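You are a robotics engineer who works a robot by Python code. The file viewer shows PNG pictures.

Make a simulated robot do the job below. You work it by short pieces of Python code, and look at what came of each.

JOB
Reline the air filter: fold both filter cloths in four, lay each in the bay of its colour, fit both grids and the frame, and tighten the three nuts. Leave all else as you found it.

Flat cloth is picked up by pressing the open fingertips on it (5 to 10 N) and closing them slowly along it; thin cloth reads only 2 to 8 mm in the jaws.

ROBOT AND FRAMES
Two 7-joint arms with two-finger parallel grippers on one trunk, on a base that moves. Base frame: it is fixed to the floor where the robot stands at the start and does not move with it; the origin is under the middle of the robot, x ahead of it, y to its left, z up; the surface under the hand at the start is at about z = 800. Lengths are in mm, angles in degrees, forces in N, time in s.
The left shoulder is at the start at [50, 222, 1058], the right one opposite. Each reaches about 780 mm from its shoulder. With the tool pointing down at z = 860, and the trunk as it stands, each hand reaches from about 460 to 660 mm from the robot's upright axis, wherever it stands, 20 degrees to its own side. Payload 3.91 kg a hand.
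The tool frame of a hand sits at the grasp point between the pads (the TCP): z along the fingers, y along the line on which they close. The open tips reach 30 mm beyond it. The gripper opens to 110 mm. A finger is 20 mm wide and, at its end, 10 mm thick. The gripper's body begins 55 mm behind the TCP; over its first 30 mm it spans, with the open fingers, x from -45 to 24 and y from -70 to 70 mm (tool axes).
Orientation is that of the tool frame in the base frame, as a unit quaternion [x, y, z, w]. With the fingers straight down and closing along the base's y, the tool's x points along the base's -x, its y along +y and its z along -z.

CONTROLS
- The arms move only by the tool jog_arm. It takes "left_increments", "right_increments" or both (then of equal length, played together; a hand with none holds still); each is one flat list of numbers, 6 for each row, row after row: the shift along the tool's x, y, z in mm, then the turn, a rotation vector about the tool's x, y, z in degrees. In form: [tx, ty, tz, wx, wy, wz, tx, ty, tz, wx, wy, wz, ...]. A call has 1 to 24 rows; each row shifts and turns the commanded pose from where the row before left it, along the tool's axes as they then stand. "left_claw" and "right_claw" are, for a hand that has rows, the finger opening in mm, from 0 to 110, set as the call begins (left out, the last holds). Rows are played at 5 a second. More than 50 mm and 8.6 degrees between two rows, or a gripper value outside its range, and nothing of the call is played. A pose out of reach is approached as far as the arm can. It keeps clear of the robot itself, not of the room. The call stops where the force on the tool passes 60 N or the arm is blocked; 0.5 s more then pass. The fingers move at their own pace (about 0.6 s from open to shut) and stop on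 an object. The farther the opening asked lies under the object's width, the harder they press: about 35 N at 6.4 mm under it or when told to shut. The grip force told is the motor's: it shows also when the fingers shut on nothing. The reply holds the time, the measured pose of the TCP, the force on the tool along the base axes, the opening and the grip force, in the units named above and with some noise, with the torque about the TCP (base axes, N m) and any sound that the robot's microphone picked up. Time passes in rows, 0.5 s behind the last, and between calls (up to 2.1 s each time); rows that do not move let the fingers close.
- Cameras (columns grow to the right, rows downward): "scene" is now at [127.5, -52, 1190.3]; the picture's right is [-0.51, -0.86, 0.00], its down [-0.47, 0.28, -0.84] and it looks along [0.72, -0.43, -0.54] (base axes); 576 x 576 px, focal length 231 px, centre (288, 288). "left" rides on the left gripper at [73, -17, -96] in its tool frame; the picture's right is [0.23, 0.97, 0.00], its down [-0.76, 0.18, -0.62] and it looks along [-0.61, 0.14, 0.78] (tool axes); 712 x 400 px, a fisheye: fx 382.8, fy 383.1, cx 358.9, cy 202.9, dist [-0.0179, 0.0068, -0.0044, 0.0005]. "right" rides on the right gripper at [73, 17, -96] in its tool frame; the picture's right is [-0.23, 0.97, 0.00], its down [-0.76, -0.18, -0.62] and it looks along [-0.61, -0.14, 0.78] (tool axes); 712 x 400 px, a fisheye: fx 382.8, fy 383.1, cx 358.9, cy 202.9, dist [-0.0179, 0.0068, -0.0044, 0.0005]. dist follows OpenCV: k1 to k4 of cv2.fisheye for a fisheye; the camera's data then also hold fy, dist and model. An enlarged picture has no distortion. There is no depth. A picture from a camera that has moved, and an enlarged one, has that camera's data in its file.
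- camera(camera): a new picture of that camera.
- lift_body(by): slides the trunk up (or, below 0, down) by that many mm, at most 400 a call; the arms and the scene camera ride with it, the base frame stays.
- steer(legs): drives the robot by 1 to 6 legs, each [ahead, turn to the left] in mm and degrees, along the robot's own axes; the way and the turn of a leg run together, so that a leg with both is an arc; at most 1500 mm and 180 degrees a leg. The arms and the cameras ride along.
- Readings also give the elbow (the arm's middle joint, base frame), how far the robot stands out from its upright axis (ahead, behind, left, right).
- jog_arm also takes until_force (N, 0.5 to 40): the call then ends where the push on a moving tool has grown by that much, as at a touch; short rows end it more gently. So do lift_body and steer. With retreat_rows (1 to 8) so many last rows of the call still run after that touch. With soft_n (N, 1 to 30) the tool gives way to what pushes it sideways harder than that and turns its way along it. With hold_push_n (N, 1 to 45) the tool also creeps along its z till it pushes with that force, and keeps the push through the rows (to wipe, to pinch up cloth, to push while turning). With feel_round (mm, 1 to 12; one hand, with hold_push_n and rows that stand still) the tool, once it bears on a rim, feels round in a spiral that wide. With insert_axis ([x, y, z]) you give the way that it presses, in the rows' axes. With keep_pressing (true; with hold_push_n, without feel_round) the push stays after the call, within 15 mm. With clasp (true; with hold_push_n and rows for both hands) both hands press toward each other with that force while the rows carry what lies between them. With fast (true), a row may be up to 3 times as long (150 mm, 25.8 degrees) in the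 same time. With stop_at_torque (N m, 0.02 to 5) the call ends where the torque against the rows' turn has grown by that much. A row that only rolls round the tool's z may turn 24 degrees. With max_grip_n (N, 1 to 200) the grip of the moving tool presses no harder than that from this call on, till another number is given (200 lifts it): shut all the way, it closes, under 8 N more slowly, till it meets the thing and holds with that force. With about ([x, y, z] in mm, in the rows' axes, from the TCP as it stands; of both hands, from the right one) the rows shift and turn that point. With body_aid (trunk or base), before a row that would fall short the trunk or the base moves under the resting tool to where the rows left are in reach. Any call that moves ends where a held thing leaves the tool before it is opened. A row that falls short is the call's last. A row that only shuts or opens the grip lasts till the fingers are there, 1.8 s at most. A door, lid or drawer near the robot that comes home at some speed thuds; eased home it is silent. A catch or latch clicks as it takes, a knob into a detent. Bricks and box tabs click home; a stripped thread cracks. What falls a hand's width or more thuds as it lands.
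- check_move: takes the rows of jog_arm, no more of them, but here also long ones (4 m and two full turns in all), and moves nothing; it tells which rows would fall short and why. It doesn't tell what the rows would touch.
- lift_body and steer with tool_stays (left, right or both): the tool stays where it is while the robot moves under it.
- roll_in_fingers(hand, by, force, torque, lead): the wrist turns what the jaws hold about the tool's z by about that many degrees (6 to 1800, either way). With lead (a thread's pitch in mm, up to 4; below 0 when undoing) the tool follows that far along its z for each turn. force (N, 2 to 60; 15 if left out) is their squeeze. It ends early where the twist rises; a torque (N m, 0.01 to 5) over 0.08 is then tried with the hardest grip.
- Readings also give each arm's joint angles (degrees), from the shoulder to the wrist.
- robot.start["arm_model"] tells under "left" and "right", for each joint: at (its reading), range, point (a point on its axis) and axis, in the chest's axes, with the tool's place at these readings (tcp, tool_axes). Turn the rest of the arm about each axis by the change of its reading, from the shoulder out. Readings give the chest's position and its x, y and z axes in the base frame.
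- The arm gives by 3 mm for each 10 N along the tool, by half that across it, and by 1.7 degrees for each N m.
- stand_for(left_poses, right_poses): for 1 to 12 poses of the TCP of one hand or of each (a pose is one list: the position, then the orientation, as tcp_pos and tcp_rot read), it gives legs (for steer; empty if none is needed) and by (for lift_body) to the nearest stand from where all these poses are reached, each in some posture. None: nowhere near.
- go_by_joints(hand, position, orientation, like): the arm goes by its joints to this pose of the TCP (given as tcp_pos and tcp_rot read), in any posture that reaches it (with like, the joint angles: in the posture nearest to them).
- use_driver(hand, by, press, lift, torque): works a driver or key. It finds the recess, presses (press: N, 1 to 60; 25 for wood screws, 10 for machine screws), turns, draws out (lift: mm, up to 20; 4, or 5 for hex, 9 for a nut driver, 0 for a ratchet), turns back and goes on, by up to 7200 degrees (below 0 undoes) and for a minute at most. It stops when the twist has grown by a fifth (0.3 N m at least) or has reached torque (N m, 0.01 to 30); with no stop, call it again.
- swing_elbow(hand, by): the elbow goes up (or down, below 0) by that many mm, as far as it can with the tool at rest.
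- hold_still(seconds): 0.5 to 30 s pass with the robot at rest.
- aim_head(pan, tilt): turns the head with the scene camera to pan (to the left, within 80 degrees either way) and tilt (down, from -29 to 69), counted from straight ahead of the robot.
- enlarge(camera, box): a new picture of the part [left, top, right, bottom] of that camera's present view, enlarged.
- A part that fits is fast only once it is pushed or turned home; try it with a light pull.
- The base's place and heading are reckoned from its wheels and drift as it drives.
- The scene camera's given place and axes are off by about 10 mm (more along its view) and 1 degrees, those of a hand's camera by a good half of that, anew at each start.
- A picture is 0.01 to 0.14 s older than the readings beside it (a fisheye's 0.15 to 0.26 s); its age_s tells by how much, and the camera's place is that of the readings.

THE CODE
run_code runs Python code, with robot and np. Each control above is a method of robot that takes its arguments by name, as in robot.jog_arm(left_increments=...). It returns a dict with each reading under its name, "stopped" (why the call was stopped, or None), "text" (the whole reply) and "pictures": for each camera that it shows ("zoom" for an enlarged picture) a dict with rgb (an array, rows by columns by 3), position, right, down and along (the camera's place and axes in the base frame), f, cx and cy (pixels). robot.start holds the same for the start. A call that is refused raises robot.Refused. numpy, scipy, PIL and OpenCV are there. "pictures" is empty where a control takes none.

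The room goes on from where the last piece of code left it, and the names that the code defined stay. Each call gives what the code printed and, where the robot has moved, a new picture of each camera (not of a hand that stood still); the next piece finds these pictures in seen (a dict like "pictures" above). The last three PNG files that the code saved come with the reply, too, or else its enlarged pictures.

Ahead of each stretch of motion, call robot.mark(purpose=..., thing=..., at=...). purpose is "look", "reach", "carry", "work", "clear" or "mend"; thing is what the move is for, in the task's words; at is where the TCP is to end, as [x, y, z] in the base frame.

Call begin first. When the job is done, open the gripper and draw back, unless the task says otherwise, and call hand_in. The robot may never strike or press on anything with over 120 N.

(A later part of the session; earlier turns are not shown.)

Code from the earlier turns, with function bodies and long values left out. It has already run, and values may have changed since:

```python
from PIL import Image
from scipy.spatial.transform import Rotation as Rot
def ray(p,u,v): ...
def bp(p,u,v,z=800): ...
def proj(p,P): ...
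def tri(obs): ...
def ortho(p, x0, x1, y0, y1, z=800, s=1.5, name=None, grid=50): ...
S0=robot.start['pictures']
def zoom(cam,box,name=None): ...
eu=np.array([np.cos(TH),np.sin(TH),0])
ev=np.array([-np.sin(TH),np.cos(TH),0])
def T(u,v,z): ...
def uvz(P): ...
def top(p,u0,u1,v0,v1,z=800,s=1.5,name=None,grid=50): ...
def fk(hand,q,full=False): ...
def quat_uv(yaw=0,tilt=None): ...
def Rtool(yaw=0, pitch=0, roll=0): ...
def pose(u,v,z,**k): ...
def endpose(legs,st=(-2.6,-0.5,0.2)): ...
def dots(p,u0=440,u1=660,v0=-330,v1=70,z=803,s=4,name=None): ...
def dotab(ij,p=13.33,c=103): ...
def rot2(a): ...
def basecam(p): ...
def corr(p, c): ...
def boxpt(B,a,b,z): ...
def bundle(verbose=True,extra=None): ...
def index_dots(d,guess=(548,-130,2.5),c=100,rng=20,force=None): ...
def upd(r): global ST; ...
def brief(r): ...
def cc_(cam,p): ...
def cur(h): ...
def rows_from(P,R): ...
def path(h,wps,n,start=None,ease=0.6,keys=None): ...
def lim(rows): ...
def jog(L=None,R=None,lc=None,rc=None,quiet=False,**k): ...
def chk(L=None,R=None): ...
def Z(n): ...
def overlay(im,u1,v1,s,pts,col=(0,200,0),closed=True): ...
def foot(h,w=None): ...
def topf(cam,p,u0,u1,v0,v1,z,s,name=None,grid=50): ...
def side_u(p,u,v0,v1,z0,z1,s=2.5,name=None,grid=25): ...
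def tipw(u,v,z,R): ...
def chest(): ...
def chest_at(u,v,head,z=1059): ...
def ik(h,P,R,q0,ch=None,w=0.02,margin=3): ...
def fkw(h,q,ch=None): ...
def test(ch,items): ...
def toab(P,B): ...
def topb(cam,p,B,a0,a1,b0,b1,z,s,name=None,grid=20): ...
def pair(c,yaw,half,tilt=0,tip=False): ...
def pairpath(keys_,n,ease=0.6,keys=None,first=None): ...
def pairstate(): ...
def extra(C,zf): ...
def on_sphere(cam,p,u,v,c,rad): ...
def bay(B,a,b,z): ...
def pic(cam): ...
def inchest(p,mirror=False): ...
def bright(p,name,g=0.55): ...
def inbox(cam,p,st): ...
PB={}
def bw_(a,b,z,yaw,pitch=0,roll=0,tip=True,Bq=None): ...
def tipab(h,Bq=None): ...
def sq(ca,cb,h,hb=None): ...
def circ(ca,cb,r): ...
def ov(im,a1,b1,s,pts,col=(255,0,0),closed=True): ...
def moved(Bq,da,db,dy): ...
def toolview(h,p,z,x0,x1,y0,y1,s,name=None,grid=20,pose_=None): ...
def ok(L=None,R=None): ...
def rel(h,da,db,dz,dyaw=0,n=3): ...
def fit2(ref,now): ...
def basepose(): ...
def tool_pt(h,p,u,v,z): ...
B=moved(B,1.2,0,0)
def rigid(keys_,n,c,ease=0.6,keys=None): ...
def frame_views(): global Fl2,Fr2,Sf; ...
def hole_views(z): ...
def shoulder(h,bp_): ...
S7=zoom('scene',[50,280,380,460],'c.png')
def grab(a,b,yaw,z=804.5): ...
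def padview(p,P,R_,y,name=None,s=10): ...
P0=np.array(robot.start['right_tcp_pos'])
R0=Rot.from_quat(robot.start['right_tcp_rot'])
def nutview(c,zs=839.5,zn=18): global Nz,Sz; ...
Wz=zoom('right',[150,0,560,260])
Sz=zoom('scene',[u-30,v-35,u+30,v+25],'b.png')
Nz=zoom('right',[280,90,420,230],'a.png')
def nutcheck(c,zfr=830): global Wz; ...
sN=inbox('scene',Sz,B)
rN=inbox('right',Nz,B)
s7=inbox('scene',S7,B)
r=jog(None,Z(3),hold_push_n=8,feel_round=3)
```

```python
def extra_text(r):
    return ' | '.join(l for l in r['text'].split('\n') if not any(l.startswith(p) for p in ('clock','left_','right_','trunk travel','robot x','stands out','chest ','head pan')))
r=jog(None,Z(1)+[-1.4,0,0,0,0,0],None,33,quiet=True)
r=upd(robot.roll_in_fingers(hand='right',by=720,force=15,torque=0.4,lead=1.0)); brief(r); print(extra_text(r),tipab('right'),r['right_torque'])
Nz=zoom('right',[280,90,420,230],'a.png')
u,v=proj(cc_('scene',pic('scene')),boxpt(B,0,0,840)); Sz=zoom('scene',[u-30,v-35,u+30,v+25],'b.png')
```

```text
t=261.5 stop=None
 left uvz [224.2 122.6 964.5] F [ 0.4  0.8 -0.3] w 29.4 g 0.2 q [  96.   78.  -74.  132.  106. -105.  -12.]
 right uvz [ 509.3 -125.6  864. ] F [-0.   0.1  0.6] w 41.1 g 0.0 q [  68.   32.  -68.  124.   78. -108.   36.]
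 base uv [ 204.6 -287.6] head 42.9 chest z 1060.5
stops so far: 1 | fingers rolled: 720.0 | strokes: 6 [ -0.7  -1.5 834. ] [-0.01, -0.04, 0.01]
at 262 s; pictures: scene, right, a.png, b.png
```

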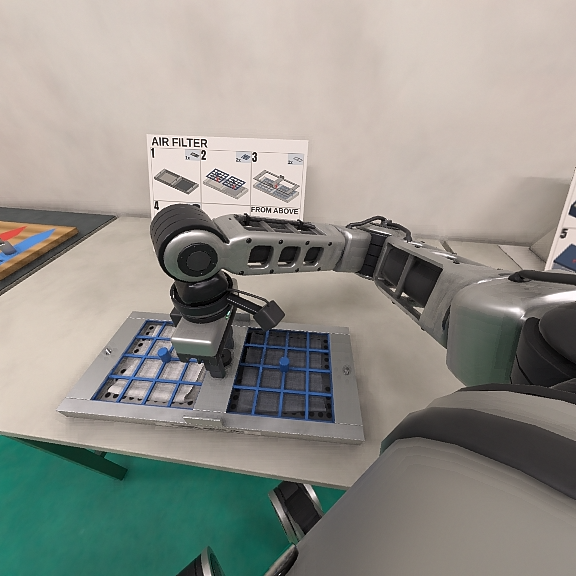

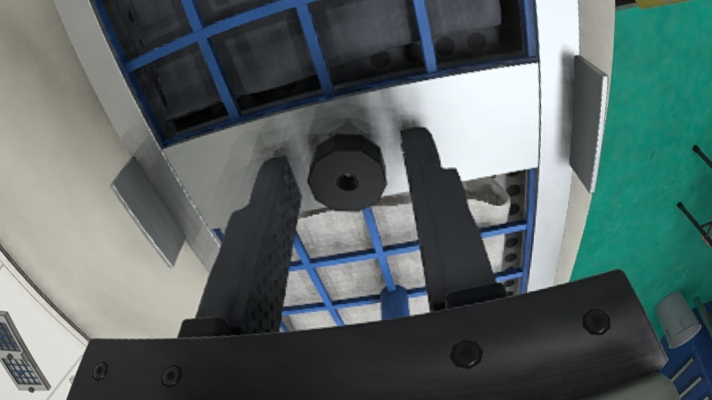

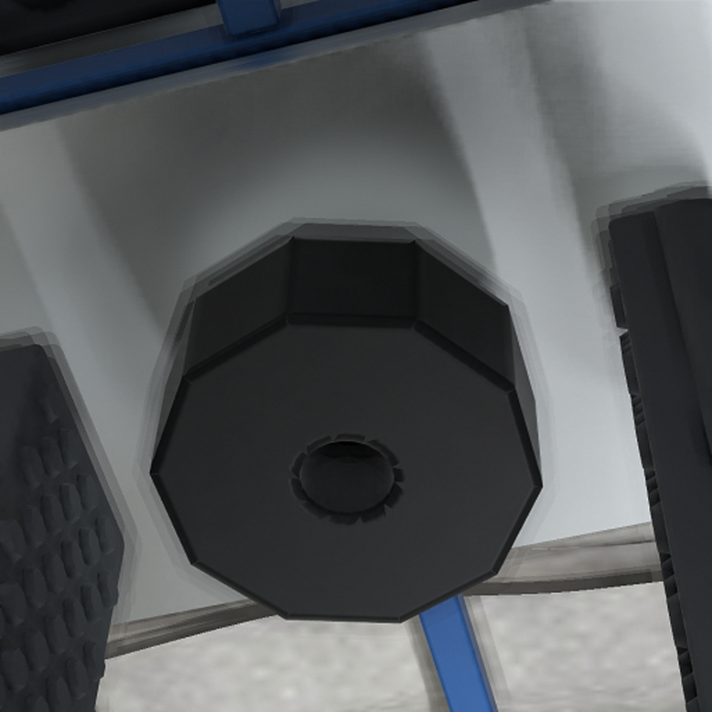

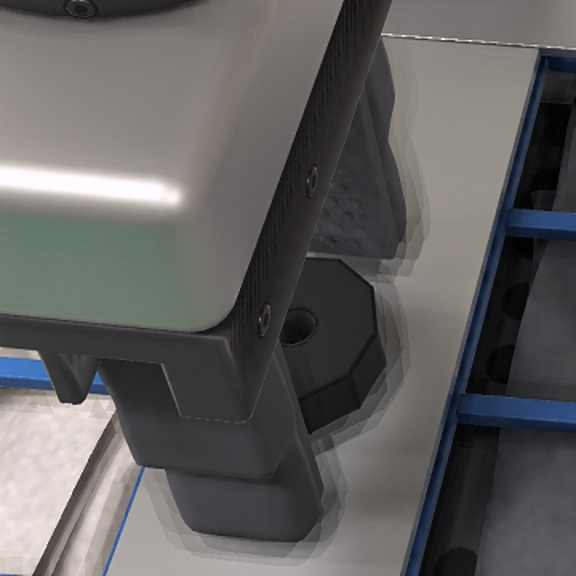

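```python
def nut_top(p,v1,v2,D=27.75):
    q=inbox('right',p,B); a=bp(q,*v1,845); b=bp(q,*v2,845); k=D/np.linalg.norm(a-b); c=q['position']+((a+b)/2-q['position'])*k; return c
print(nut_top(Nz,(151,472),(542,488)),nut_top(Nz,(288,320),(400,622)),nut_top(Nz,(415,324),(287,617)))
r=upd(robot.roll_in_fingers(hand='right',by=900,force=15,torque=0.4,lead=1.0)); brief(r); print(extra_text(r),tipab('right'),r['right_torque'])
Nz=zoom('right',[280,90,420,230],'a.png')
u,v=proj(cc_('scene',pic('scene')),boxpt(B,0,0,840)); Sz=zoom('scene',[u-30,v-35,u+30,v+25],'b.png')
```

```text
[ -0.6  -0.7 847.5] [ -0.4   0.  846.6] [ -0.3   0.2 846.3]
t=320.3 stop=None
 left uvz [224.2 122.7 964.4] F [-0.5  0.   0. ] w 29.4 g 0.1 q [  96.   78.  -74.  133.  106. -105.  -12.]
 right uvz [ 509.1 -125.5  864.7] F [-0.3  0.2 -0.4] w 41.6 g 0.0 q [  65.   31.  -65.  124.   76. -110.   36.]
 base uv [ 204.6 -287.6] head 42.9 chest z 1060.9
stops so far: 1 | fingers rolled: 900.0 | strokes: 7 [ -0.6  -1.4 834.7] [0.02, -0.02, -0.01]
at 320 s; pictures: scene, a.png, b.png
```

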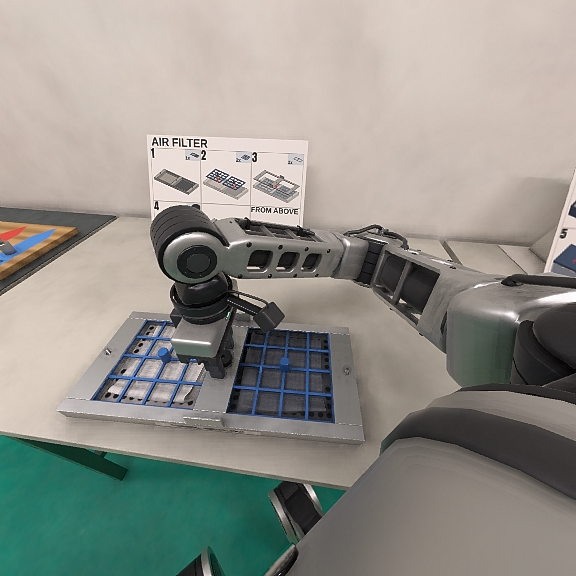

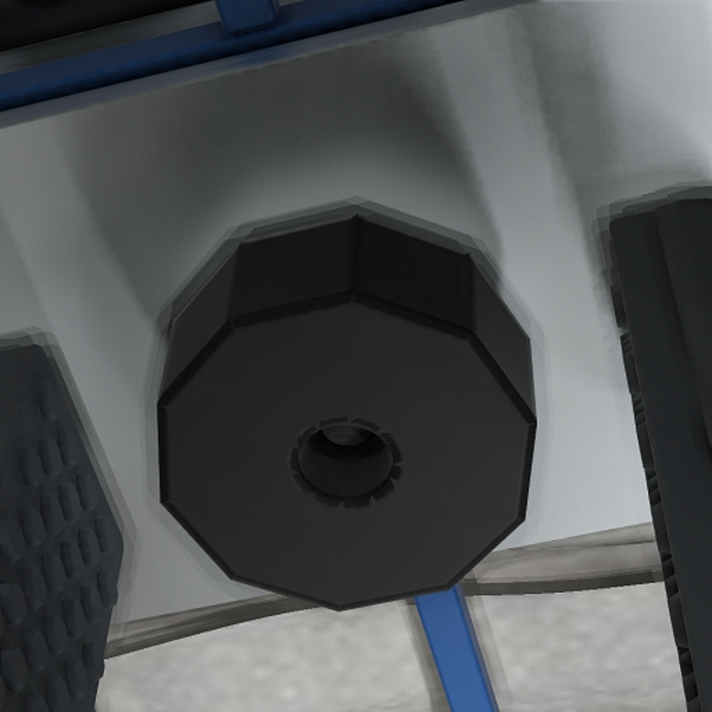

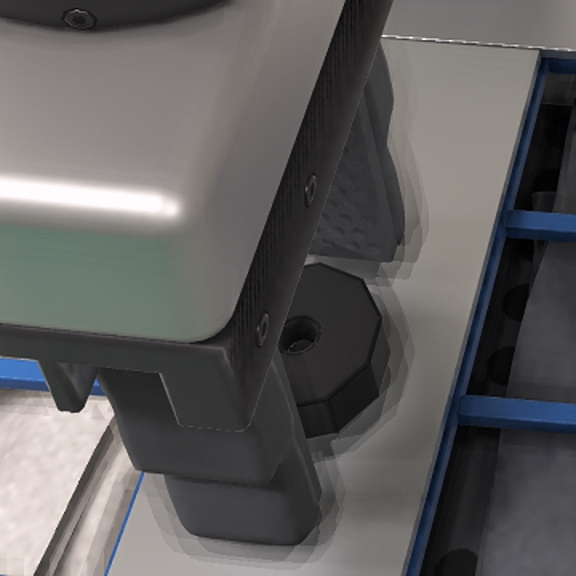

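```python
print(nut_top(Nz,(159,406),(526,519)),nut_top(Nz,(353,293),(339,610)),nut_top(Nz,(161,501),(537,421)))
r=upd(robot.roll_in_fingers(hand='right',by=900,force=15,torque=0.4,lead=1.0)); brief(r); print(extra_text(r),tipab('right'),r['right_torque'])
Nz=zoom('right',[280,90,420,230],'a.png')
u,v=proj(cc_('scene',pic('scene')),boxpt(B,0,0,840)); Sz=zoom('scene',[u-30,v-35,u+30,v+25],'b.png')
```

```text
[ -1.   -0.9 845.3] [ -1.   -1.3 845.5] [ -1.   -1.4 845.7]
t=387.1 stop=None
 left uvz [224.2 122.7 964.5] F [ 0.1 -0.3 -0.4] w 29.4 g 0.0 q [  96.   78.  -74.  132.  106. -105.  -12.]
 right uvz [ 509.2 -125.9  864.2] F [-0.6  0.5  0.6] w 39.6 g 0.0 q [  66.   32.  -66.  125.   76. -110.   36.]
 base uv [ 204.6 -287.6] head 42.9 chest z 1060.6
stops so far: 1 | fingers rolled: 900.0 | strokes: 7 [ -0.3  -1.5 834.2] [0.01, 0.0, -0.01]
at 387 s; pictures: scene, a.png, b.png
```

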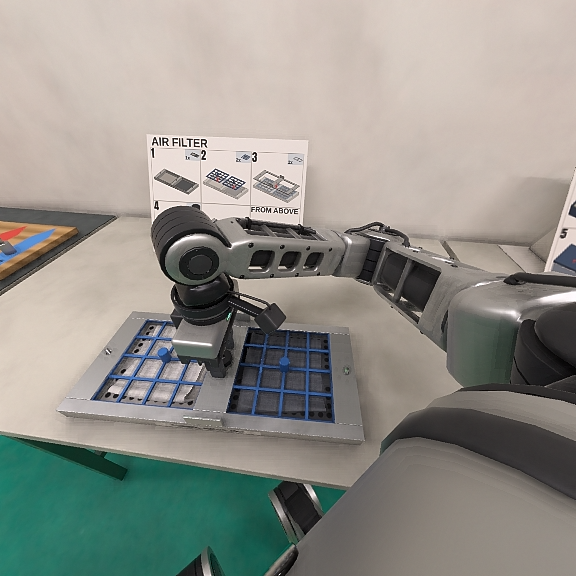

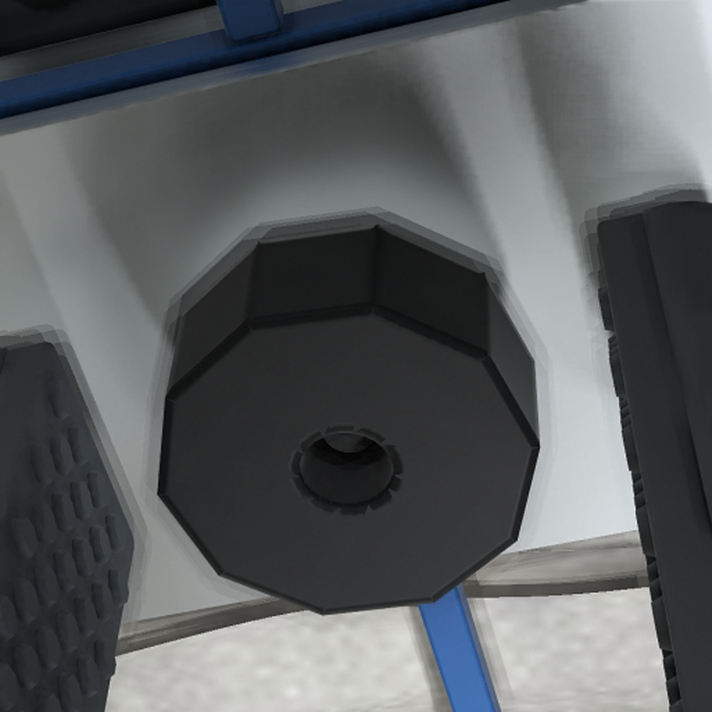

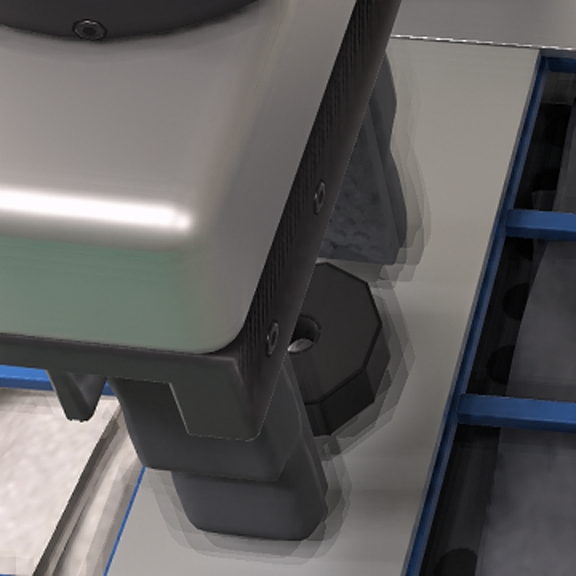

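```python
print(nut_top(Nz,(158,493),(539,446)),nut_top(Nz,(372,305),(323,614)),nut_top(Nz,(169,399),(517,541)))
a_=tool_pt('right',Nz,372,305,19); b_=tool_pt('right',Nz,323,614,19); d=a_-b_; print('vertex angle',np.degrees(np.arctan2(d[1],d[0])),(a_+b_)/2)
r=jog(None,Z(4),None,0,max_grip_n=200); print(r['right_torque'])
r=jog(None,[0,0,0,0,0,3]*14,stop_at_torque=0.3); print(r['right_torque'])
Nz=zoom('right',[280,90,420,230],'a.png')
```

```text
[ -0.6  -1.  847.7] [ -0.7  -1.4 848.2] [ -0.5  -0.5 847.3]
vertex angle 22.00777505873568 [-2.5 -0.6 19. ]
t=388.3 stop=None
 left uvz [224.2 122.7 964.5] F [-0.4  0.3  0.2] w 29.4 g 0.0 q [  96.   78.  -74.  133.  106. -105.  -12.]
 right uvz [ 509.3 -126.   864.2] F [ 1.2 -1.2  0.5] w 25.1 g 35.4 q [  66.   32.  -66.  125.   76. -110.   36.]
 base uv [ 204.6 -287.6] head 42.9 chest z 1060.6
 > right joints allow a turn about the tool's z of: [130.0, -210.0] | stops so far: 1
[-0.09, 0.01, -0.03]
t=389.3 stop=stopped in row 3 (right hand): the torque grew by the amount asked; the commanded pose is now the measured one
 left uvz [224.2 122.7 964.4] F [-0.5 -0.2 -0.5] w 29.4 g 0.1 q [  96.   78.  -74.  132.  106. -105.  -12.]
 right uvz [ 509.4 -126.1  864.2] F [-0.1 -0.4 -0.1] w 24.8 g 35.1 q [  67.   32.  -68.  125.   77. -108.   40.]
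 base uv [ 204.6 -287.5] head 42.9 chest z 1060.0
 > right joints allow a turn about the tool's z of: [130.0, -210.0] | stops so far: 1 | stopped in row 3 (right hand): the torque grew by the amount asked; the commanded pose is now the measured one
[0.04, 0.07, -0.28]
at 389 s; pictures: scene, right, a.png
```

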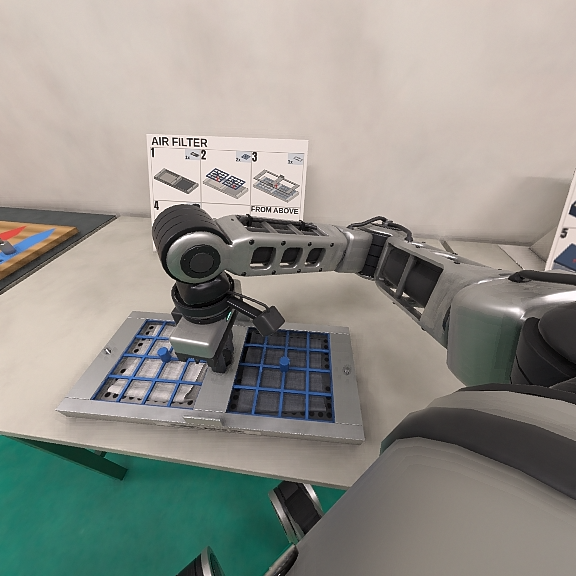

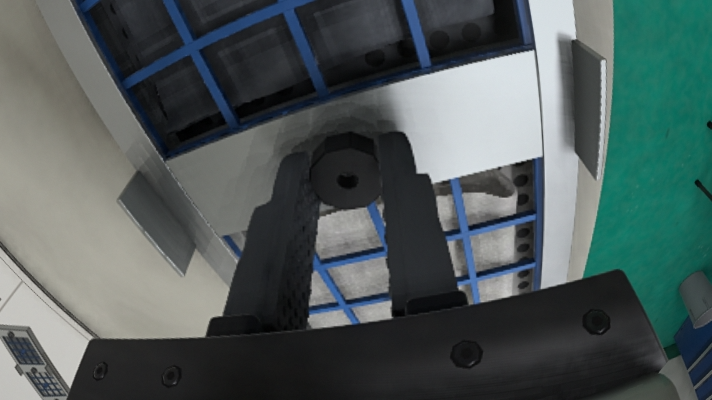

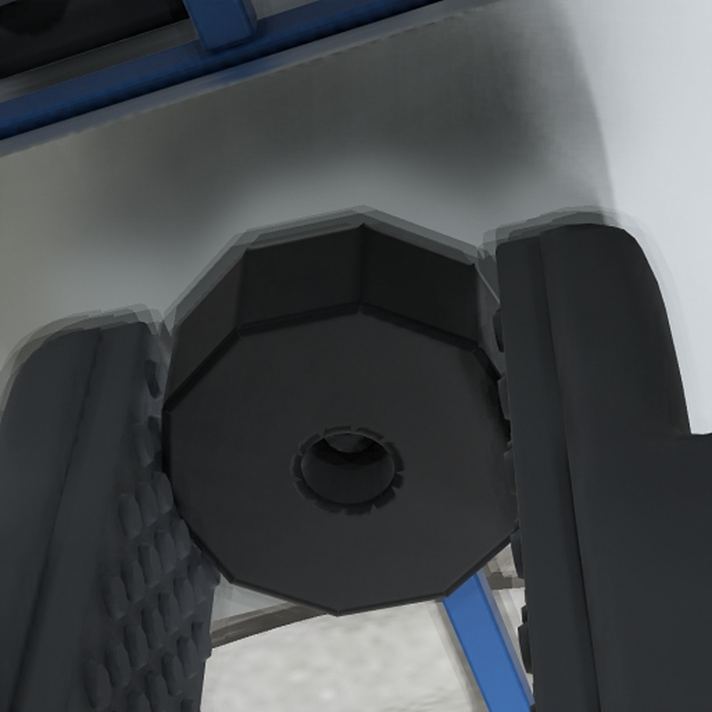

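```python
def yawtool(): 
    P,R_=cur('right'); x=R_.apply([-1,0,0]); return np.degrees(np.arctan2(x@ev,x@eu))-B[2]
y0=yawtool()
r=jog(None,[0,0,0,0,0,2]*20,stop_at_torque=0.75); print(r['right_torque'],yawtool()-y0)
Nz=zoom('right',[280,90,420,230],'a.png')
```

```text
t=394.5 stop=None
 left uvz [223.4 123.5 964.6] F [ 0.6  0.4 -0.7] w 29.4 g 0.0 q [  96.   78.  -74.  132.  106. -105.  -12.]
 right uvz [ 509.6 -125.9  864.1] F [ 0.7 -1.1 -0.2] w 26.0 g 35.0 q [  75.   34.  -76.  125.   81. -101.   81.]
 base uv [ 204.6 -287.5] head 42.9 chest z 1059.4
 > right joints allow a turn about the tool's z of: [90.0, -250.0] | stops so far: 1
[0.0, 0.03, 0.35] -38.70181719746794
at 395 s; pictures: scene, right, a.png
```

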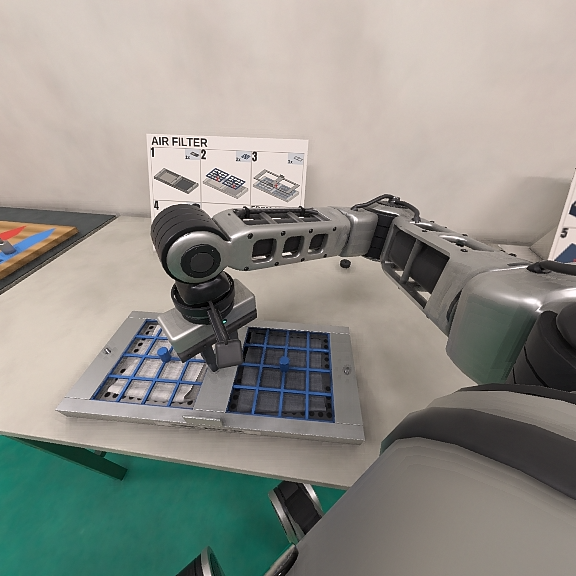

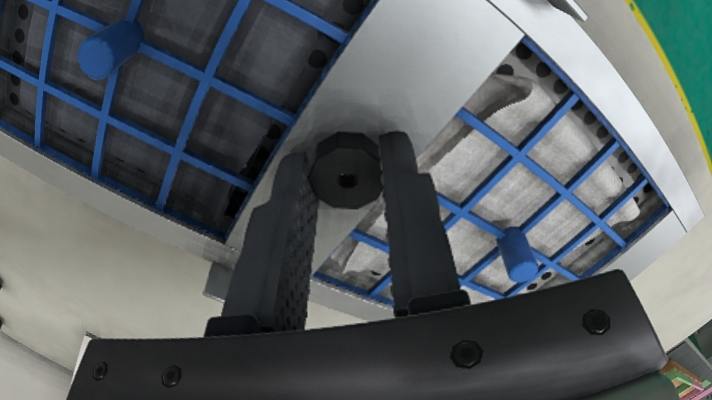

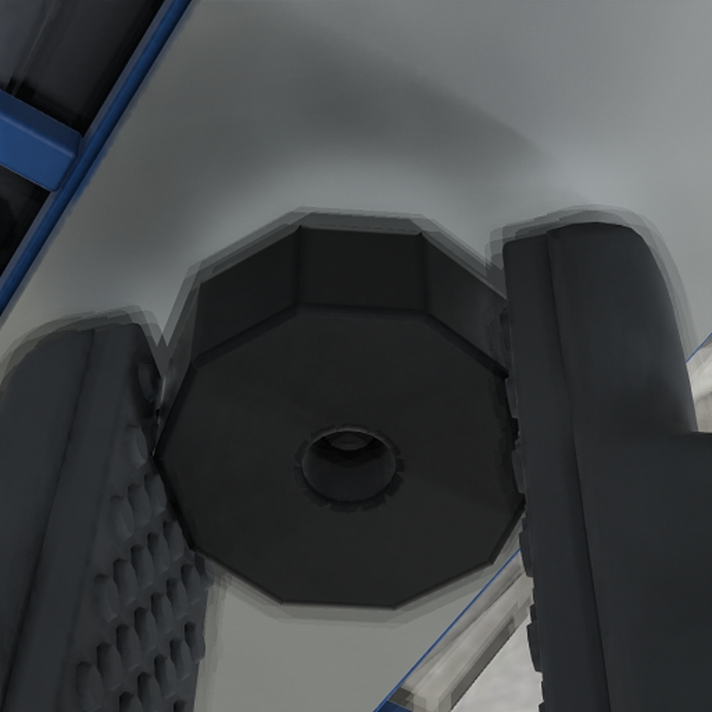

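```python
def nut_angle(p):
    # angle of the decagon's corners in the tool frame, modulo 36
    im=toolview('right',p,19,-22,22,-22,22,10,grid=0).astype(np.float32).mean(2)
    return im
for i in range(4):
    r=jog(None,[0,0,0,0,0,4]*2,stop_at_torque=0.25,quiet=True); print(round(yawtool()-y0,1),r['right_torque'],r['right_gripper_width'],r['stopped'],extra_text(r))
    if r['stopped'] or r['right_torque'][2]>0.52 or r['right_gripper_width']>26.8: break
Nz=zoom('right',[280,90,420,230],'a.png')
```

```text
-47.2 [0.03, 0.03, 0.21] 25.3 None right joints allow a turn about the tool's z of: [80.0, -260.0] | stops so far: 1
-54.9 [-0.02, -0.04, 0.28] 24.8 None right joints allow a turn about the tool's z of: [70.0, -270.0] | stops so far: 1
-59.4 [0.01, -0.03, -0.15] 24.8 stopped in row 2 (right hand): the torque grew by the amount asked; the commanded pose is now the measured one right joints allow a turn about the tool's z of: [70.0, -270.0] | stops so far: 1 | stopped in row 2 (right hand): the torque grew by the amount asked; the commanded pose is now the measured one
at 397 s; pictures: scene, right, a.png
```

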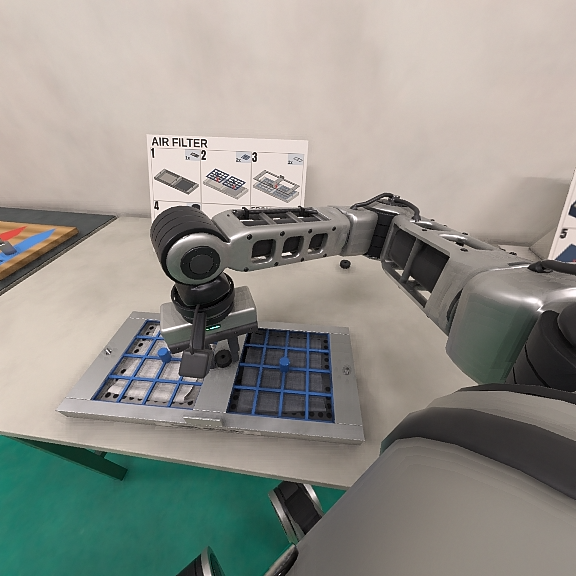

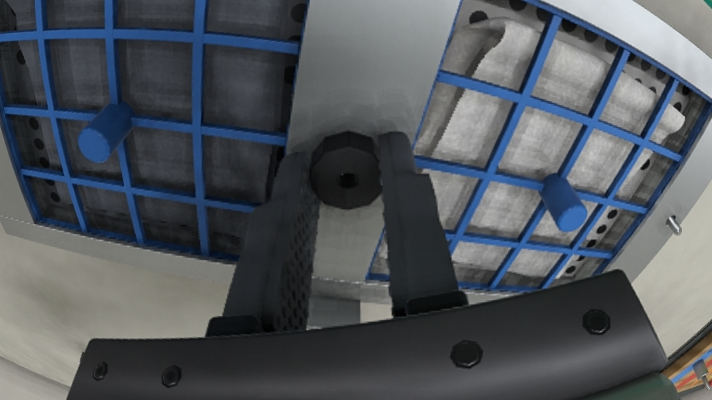

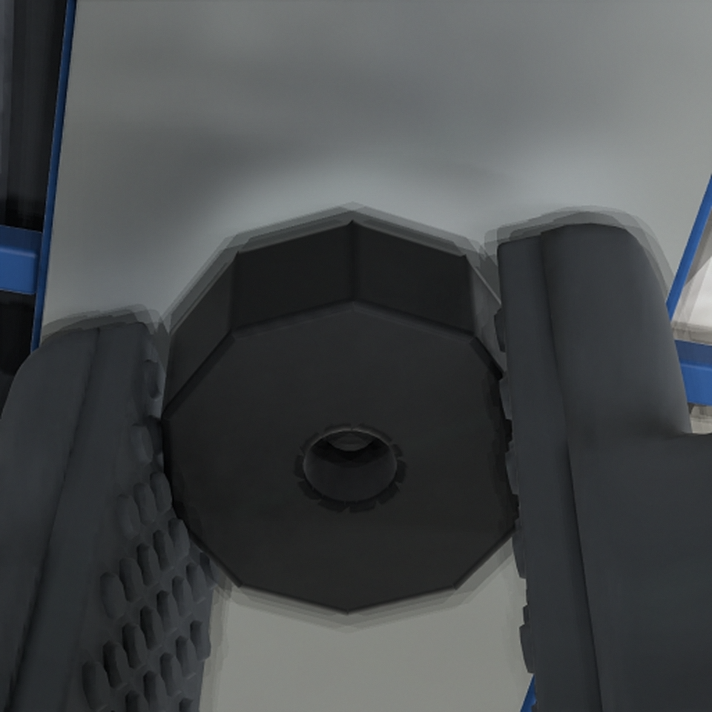

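```python
n2=PB['nut2']; yy=yawtool(); print(yy)
R=Z(1)+path('right',[bw_(0,-2,868,yy+3),bw_(170,-125,890,70),bw_(n2[0],n2[1],845,110)],19,keys=[0,0.15,0.57,1],ease=0.4); ok(None,R)
robot.mark(purpose='reach',thing='nut',at=list(T(*bw_(n2[0],n2[1],845,110)[0])))
r=jog(None,R,None,46)
Nz=zoom('right',[280,40,440,200])
im=topb('right',Nz,B,n2[0]-30,n2[0]+30,n2[1]-30,n2[1]+30,816,10,'b.png',grid=5); print(tipab('right'),n2)
S8=zoom('scene',[195,330,255,390],'c.png')
```

```text
25.53790288714138
[(20.0, 42.4, 6.4)] every row is in reach
t=401.6 stop=None
 left uvz [223.4 123.5 964.6] F [ 0.8 -0.4  0.3] w 29.4 g 0.1 q [  96.   78.  -74.  133.  106. -105.  -12.]
 right uvz [ 850.6 -333.6  875.8] F [-0.   0.6 -0.1] w 45.8 g 0.1 q [ 74.  72. -68.  82.  84. -95. -63.]
 base uv [ 204.6 -287.6] head 42.9 chest z 1061.9
 > right joints allow a turn about the tool's z of: [230.0, -110.0] | stops so far: 1
[ 325.5 -232.5  845.8] [ 323.6 -234.7  815.8]
at 402 s; pictures: scene, right, b.png, c.png
```

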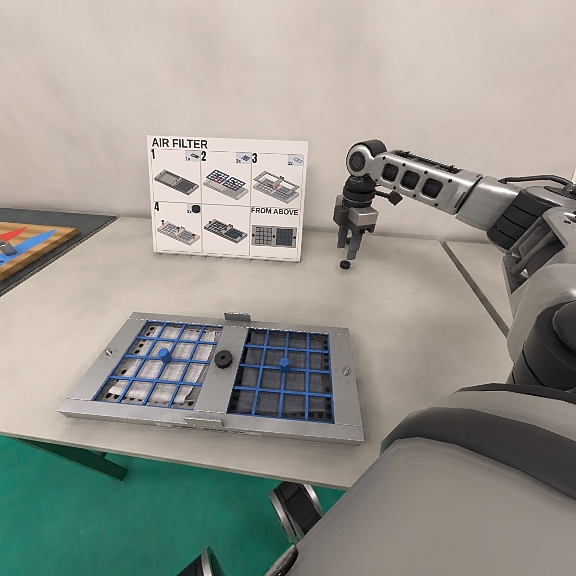

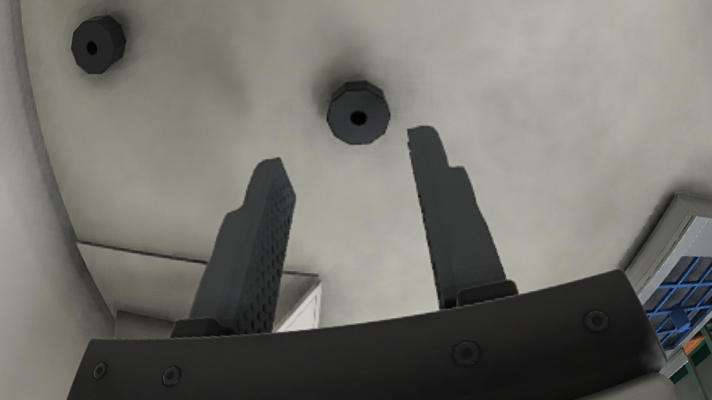

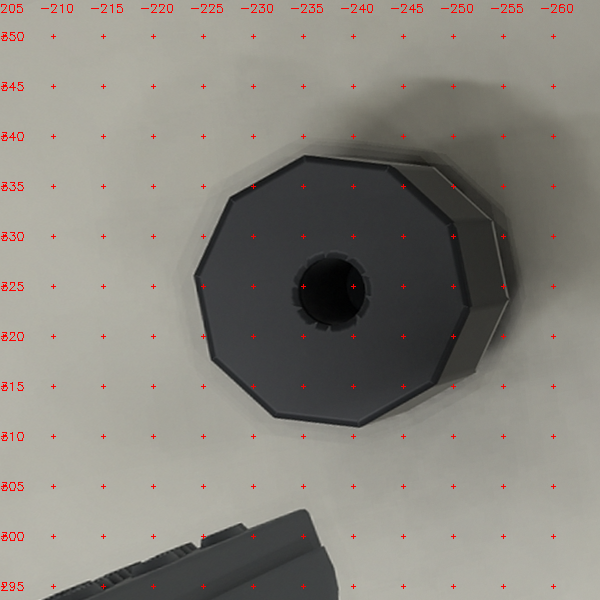

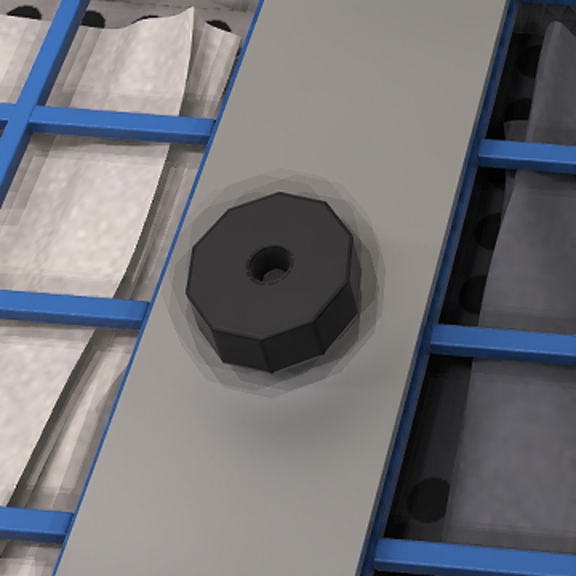

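```python
Mc=R0.inv().as_matrix()@basecam(S0['right']); Mp=R0.inv().apply(S0['right']['position']-P0)
Mp=np.array([73.,17,-96]); print(R0.inv().apply(S0['right']['position']-P0))
def pose_of(p):
    U,_,Vt=np.linalg.svd(basecam(p)@Mc.T); R_=Rot.from_matrix(U@Vt); return p['position']-R_.apply(Mp),R_
def grab(a,b,yaw,p,z=804.5):
    w=bw_(a,b,z,yaw)
    R=path('right',[bw_(a,b,823,yaw),w],6,keys=[0,0.6,1],start=pose_of(p)); ok(None,R)
    robot.mark(purpose='reach',thing='nut',at=list(T(*w[0])))
    r=jog(None,R,None,42,until_force=5,quiet=True); print(tipab('right'),r['stopped'])
    r=jog(None,Z(5),None,0,max_grip_n=25)
    assert 22<r['right_gripper_width']<30
print(toab(pose_of(Nz)[0],B))
grab(324.5,-237.9,119.3,Nz)
Nz=zoom('right',[280,90,420,230])
toolview('right',Nz,pose_of(Nz)[0][2]-816,-25,25,-25,25,12,'b.png',grid=5,pose_=pose_of(Nz)); print(pose_of(Nz)[0][2])
```

```text
[ 72.3  16.5 -96. ]
[ 327.6 -231.3  874.2]
[(6.0, 8.9, 3.1)] every row is in reach
[ 322.3 -239.1  805.6] None
t=405.6 stop=None
 left uvz [223.4 123.5 964.6] F [ 1.  -0.3 -0.3] w 29.4 g 0.0 q [  96.   78.  -74.  133.  106. -105.  -12.]
 right uvz [ 847.8 -340.5  835.3] F [ 0.4  0.1 -1.5] w 25.9 g 21.2 q [ 73.  74. -75.  83.  86. -88. -71.]
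 base uv [ 204.6 -287.6] head 42.9 chest z 1060.0
 > right joints allow a turn about the tool's z of: [240.0, -100.0] | stops so far: 1
836.2047040251197
at 406 s; pictures: scene, right, b.png
```

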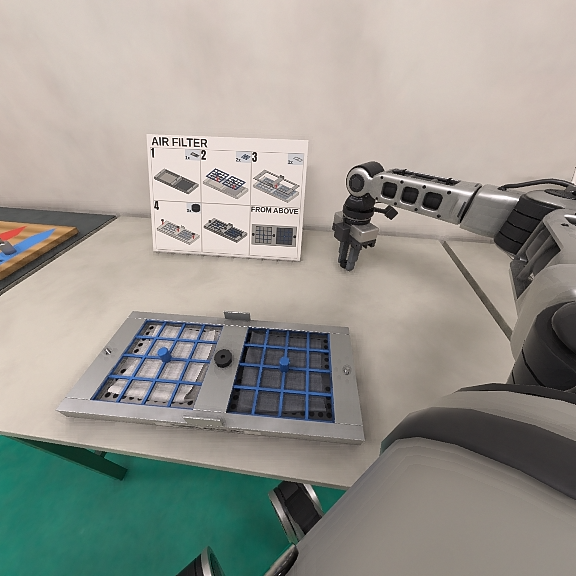

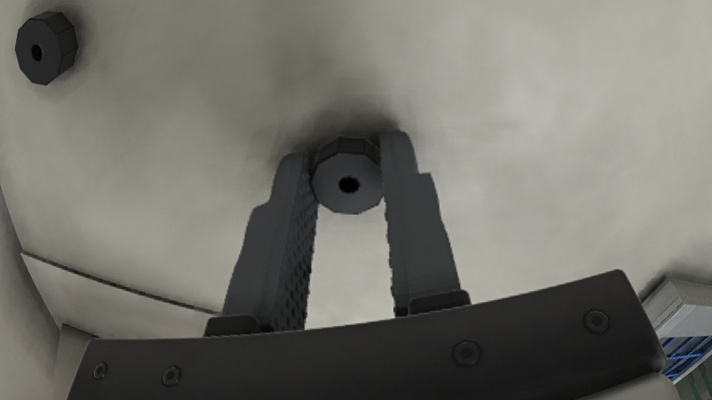

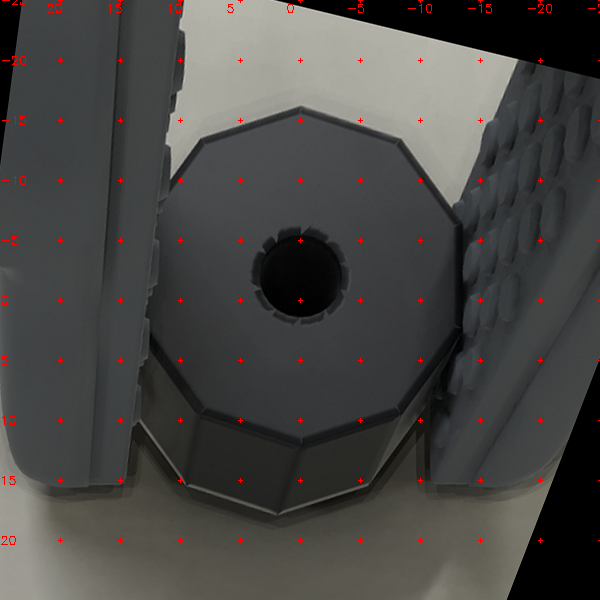

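```python
robot.mark(purpose='carry',thing='nut',at=list(T(*bw_(1.3,198,872,180)[0])))
R=path('right',[bw_(316,-232,845,122),bw_(160,-20,900,150),bw_(1.3,198,872,180)],22,keys=[0,0.12,0.56,1],ease=0.45); ok(None,R)
r=jog(None,R); print(tipab('right'))
def nutview2(zs=840.5,zn=19):
    global Nz,Wz
    Nz=zoom('right',[270,40,430,220]); po=pose_of(Nz)
    a=toolview('right',Nz,zn,-22,22,-22,22,12,grid=5,pose_=po)
    b=toolview('right',Nz,po[0][2]-zs,-22,22,-22,22,12,grid=5,pose_=po)
    Image.fromarray(np.hstack([a,b])).save('a.png'); print(toab(po[0],B))
    Wz=zoom('right',[130,0,600,300]); po=pose_of(Wz); print(toab(po[0],B))
    toolview('right',Wz,po[0][2]-829.5,-100,100,-60,60,4,'b.png',grid=20,pose_=po)
nutview2()
```

```text
[(22.0, 42.9, 3.8)] every row is in reach
t=410.6 stop=None
 left uvz [223.6 123.3 964.7] F [ 0.6 -0.3  0.2] w 29.4 g 0.1 q [  96.   78.  -73.  132.  106. -105.  -12.]
 right uvz [493.9  74.7 900. ] F [-0.2 -1.1  0.5] w 25.9 g 20.6 q [ 89.  -1. -82.  70.  86. -97. -71.]
 base uv [ 204.6 -287.6] head 42.9 chest z 1056.9
 > right joints allow a turn about the tool's z of: [240.0, -100.0] | stops so far: 1
[ -3.  198.8 870. ]
[ -2.3 198.9 901.1]
[ -2.3 198.9 901.1]
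at 411 s; pictures: scene, right, a.png, b.png
```

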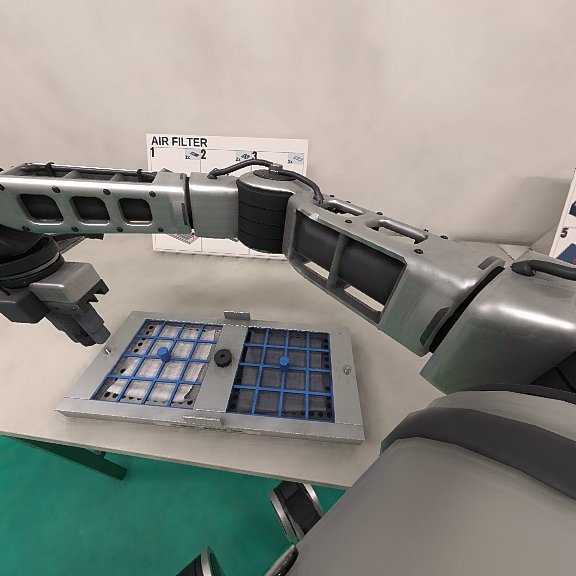

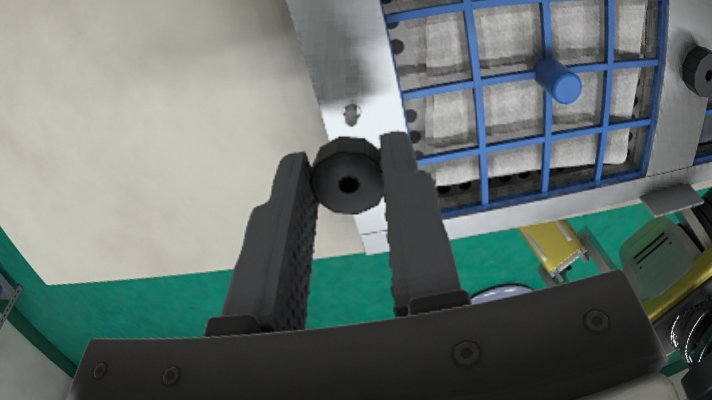

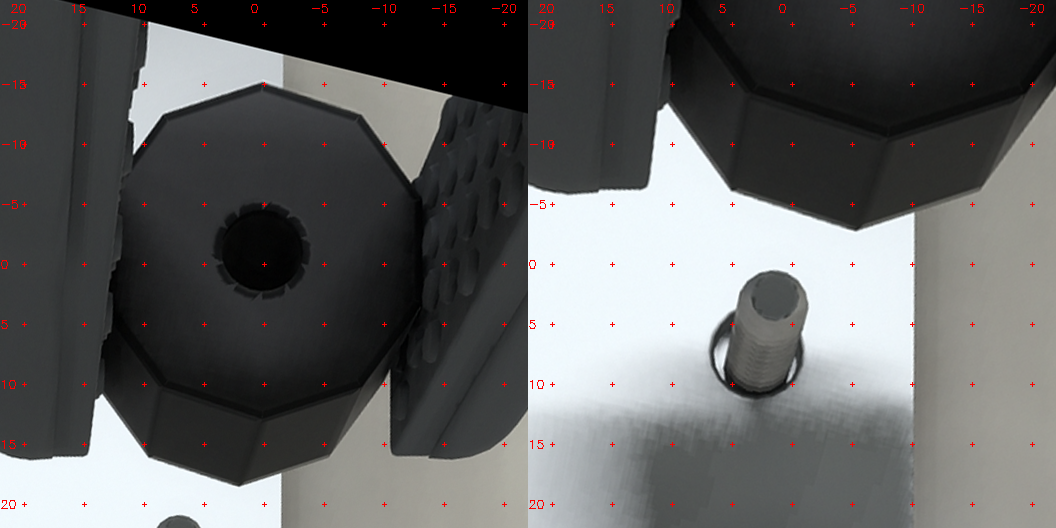

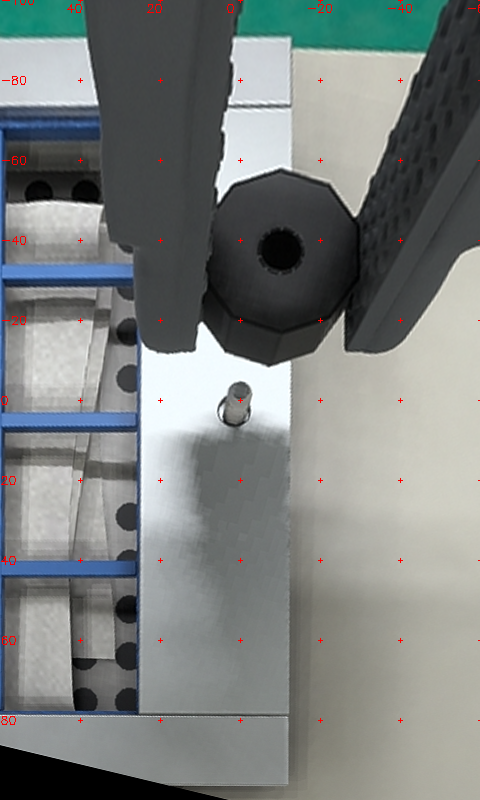

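```python
robot.mark(purpose='carry',thing='nut',at=list(T(*bw_(1.3,197.5,838,180)[0])))
r=jog(None,[2.1,0.7,6,0,0,0, 2.0,0.7,8,0,0,0, 0,0,7,0,0,0]+[0,0,2,0,0,0]*10,until_force=3); print(tipab('right'))
Wz=zoom('right',[130,0,600,300]); po=pose_of(Wz); print(toab(po[0],B))
a=toolview('right',Wz,po[0][2]-830,-100,100,-50,50,4,grid=20,pose_=po); b=toolview('right',Wz,19,-100,100,-50,50,4,grid=20,pose_=po)
Image.fromarray(np.hstack([a,b])).save('a.png')
u,v=proj(cc_('scene',pic('scene')),boxpt(B,0,199,840)); Sz=zoom('scene',[u-30,v-35,u+30,v+25],'b.png')
```

```text
t=412.8 stop=stopped in row 7 (right hand): the force on the tool changed by as much as was asked; the commanded pose now lies on the row's line, as far along as the tool got
 left uvz [223.4 123.4 964.6] F [ 0.4 -0.9 -0.9] w 29.4 g 0.1 q [  96.   78.  -73.  132.  106. -105.  -12.]
 right uvz [500.8  72.  874.4] F [-0.4 -0.3  0.3] w 25.9 g 20.4 q [ 86.   0. -83.  70.  84. -95. -71.]
 base uv [ 204.6 -287.6] head 42.9 chest z 1056.9
 > right joints allow a turn about the tool's z of: [250.0, -100.0] | stops so far: 1 | stopped in row 7 (right hand): the force on the tool changed by as much as was asked; the commanded pose now lies on the row's line, as far along as the tool got
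[  3.6 195.6 844.4]
[  4.1 197.7 875.7]
at 413 s; pictures: scene, right, a.png, b.png
```

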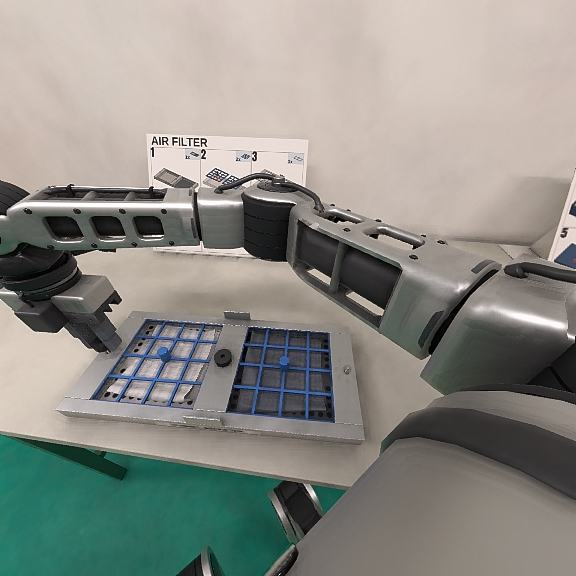

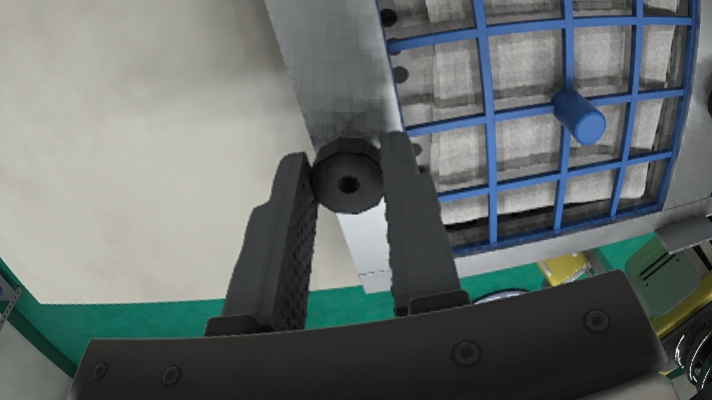

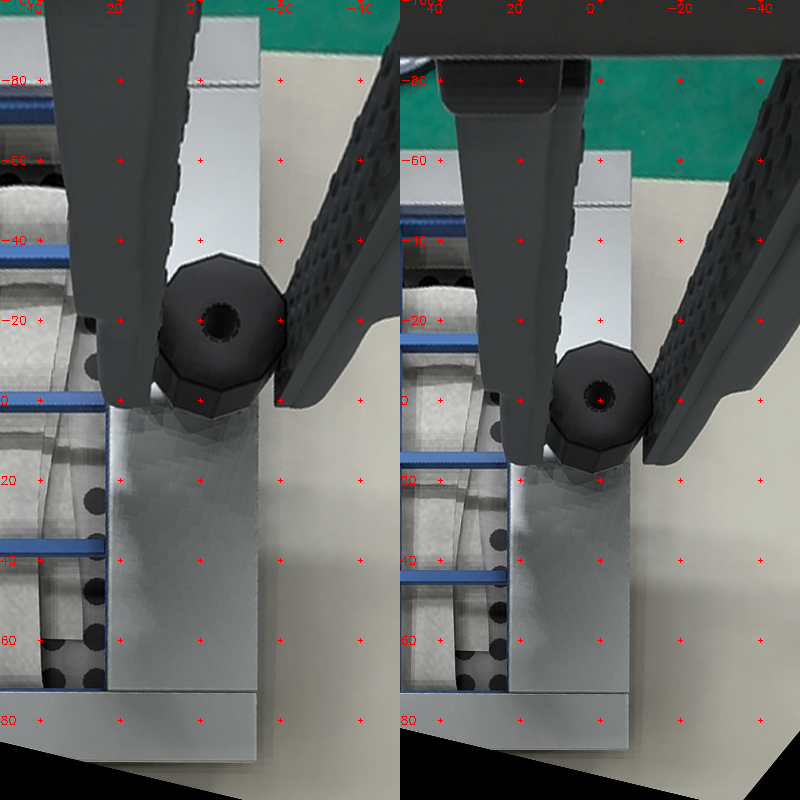

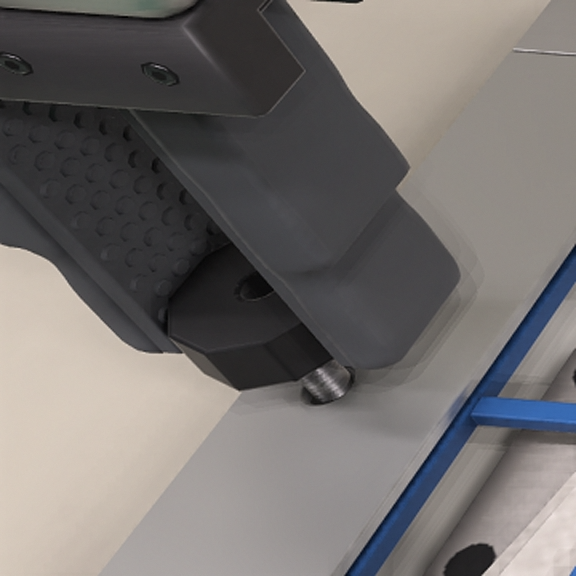

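```python
robot.mark(purpose='work',thing='nut',at=list(T(*bw_(1.5,197.5,838,180)[0])))
r=jog(None,[-1.6,0,0,0,0,0]+Z(2),hold_push_n=4); print(tipab('right'))
if tipab('right')[2]>840.5:
    r=jog(None,Z(3),hold_push_n=8,feel_round=3); print(tipab('right'))
Wz=zoom('right',[130,0,600,300]); po=pose_of(Wz); print(toab(po[0],B))
a=toolview('right',Wz,po[0][2]-830,-100,100,-50,50,4,grid=20,pose_=po); b=toolview('right',Wz,19,-100,100,-50,50,4,grid=20,pose_=po)
Image.fromarray(np.hstack([a,b])).save('a.png')
u,v=proj(cc_('scene',pic('scene')),boxpt(B,0,199,840)); Sz=zoom('scene',[u-30,v-35,u+30,v+25],'b.png')
```

```text
t=413.8 stop=None
 left uvz [223.4 123.7 964.5] F [ 0.4 -0.9  0.4] w 29.4 g 0.0 q [  96.   78.  -73.  132.  106. -105.  -12.]
 right uvz [499.3  72.6 872. ] F [0.2 2.5 0.4] w 25.9 g 21.1 q [ 86.   0. -83.  71.  84. -95. -71.]
 base uv [ 204.6 -287.5] head 42.9 chest z 1056.9
 > right joints allow a turn about the tool's z of: [250.0, -100.0] | stops so far: 1
[  2.2 196.5 842. ]
t=420.2 stop=stopped in row 3 (right hand): it sank and bears again, or is held from two sides; the commanded pose is now the measured one
 left uvz [223.5 123.5 964.6] F [0.1 0.4 0.5] w 29.4 g 0.1 q [  96.   78.  -73.  132.  106. -105.  -12.]
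 right uvz [497.9  73.5 867. ] F [ 0.1  2.  -0.6] w 25.9 g 20.9 q [ 85.   0. -83.  71.  83. -94. -71.]
 base uv [ 204.6 -287.7] head 42.9 chest z 1056.8
 > right joints allow a turn about the tool's z of: [250.0, -100.0] | the right tool went since the first touch: [-0.1, -0.1, -0.7] | stops so far: 1 | stopped in row 3 (right hand): it sank and bears again, or is held from two sides; the commanded pose is now the measured one
[  0.9 197.7 837. ]
[  1.4 198.6 866.9]
at 420 s; pictures: scene, right, a.png, b.png
```

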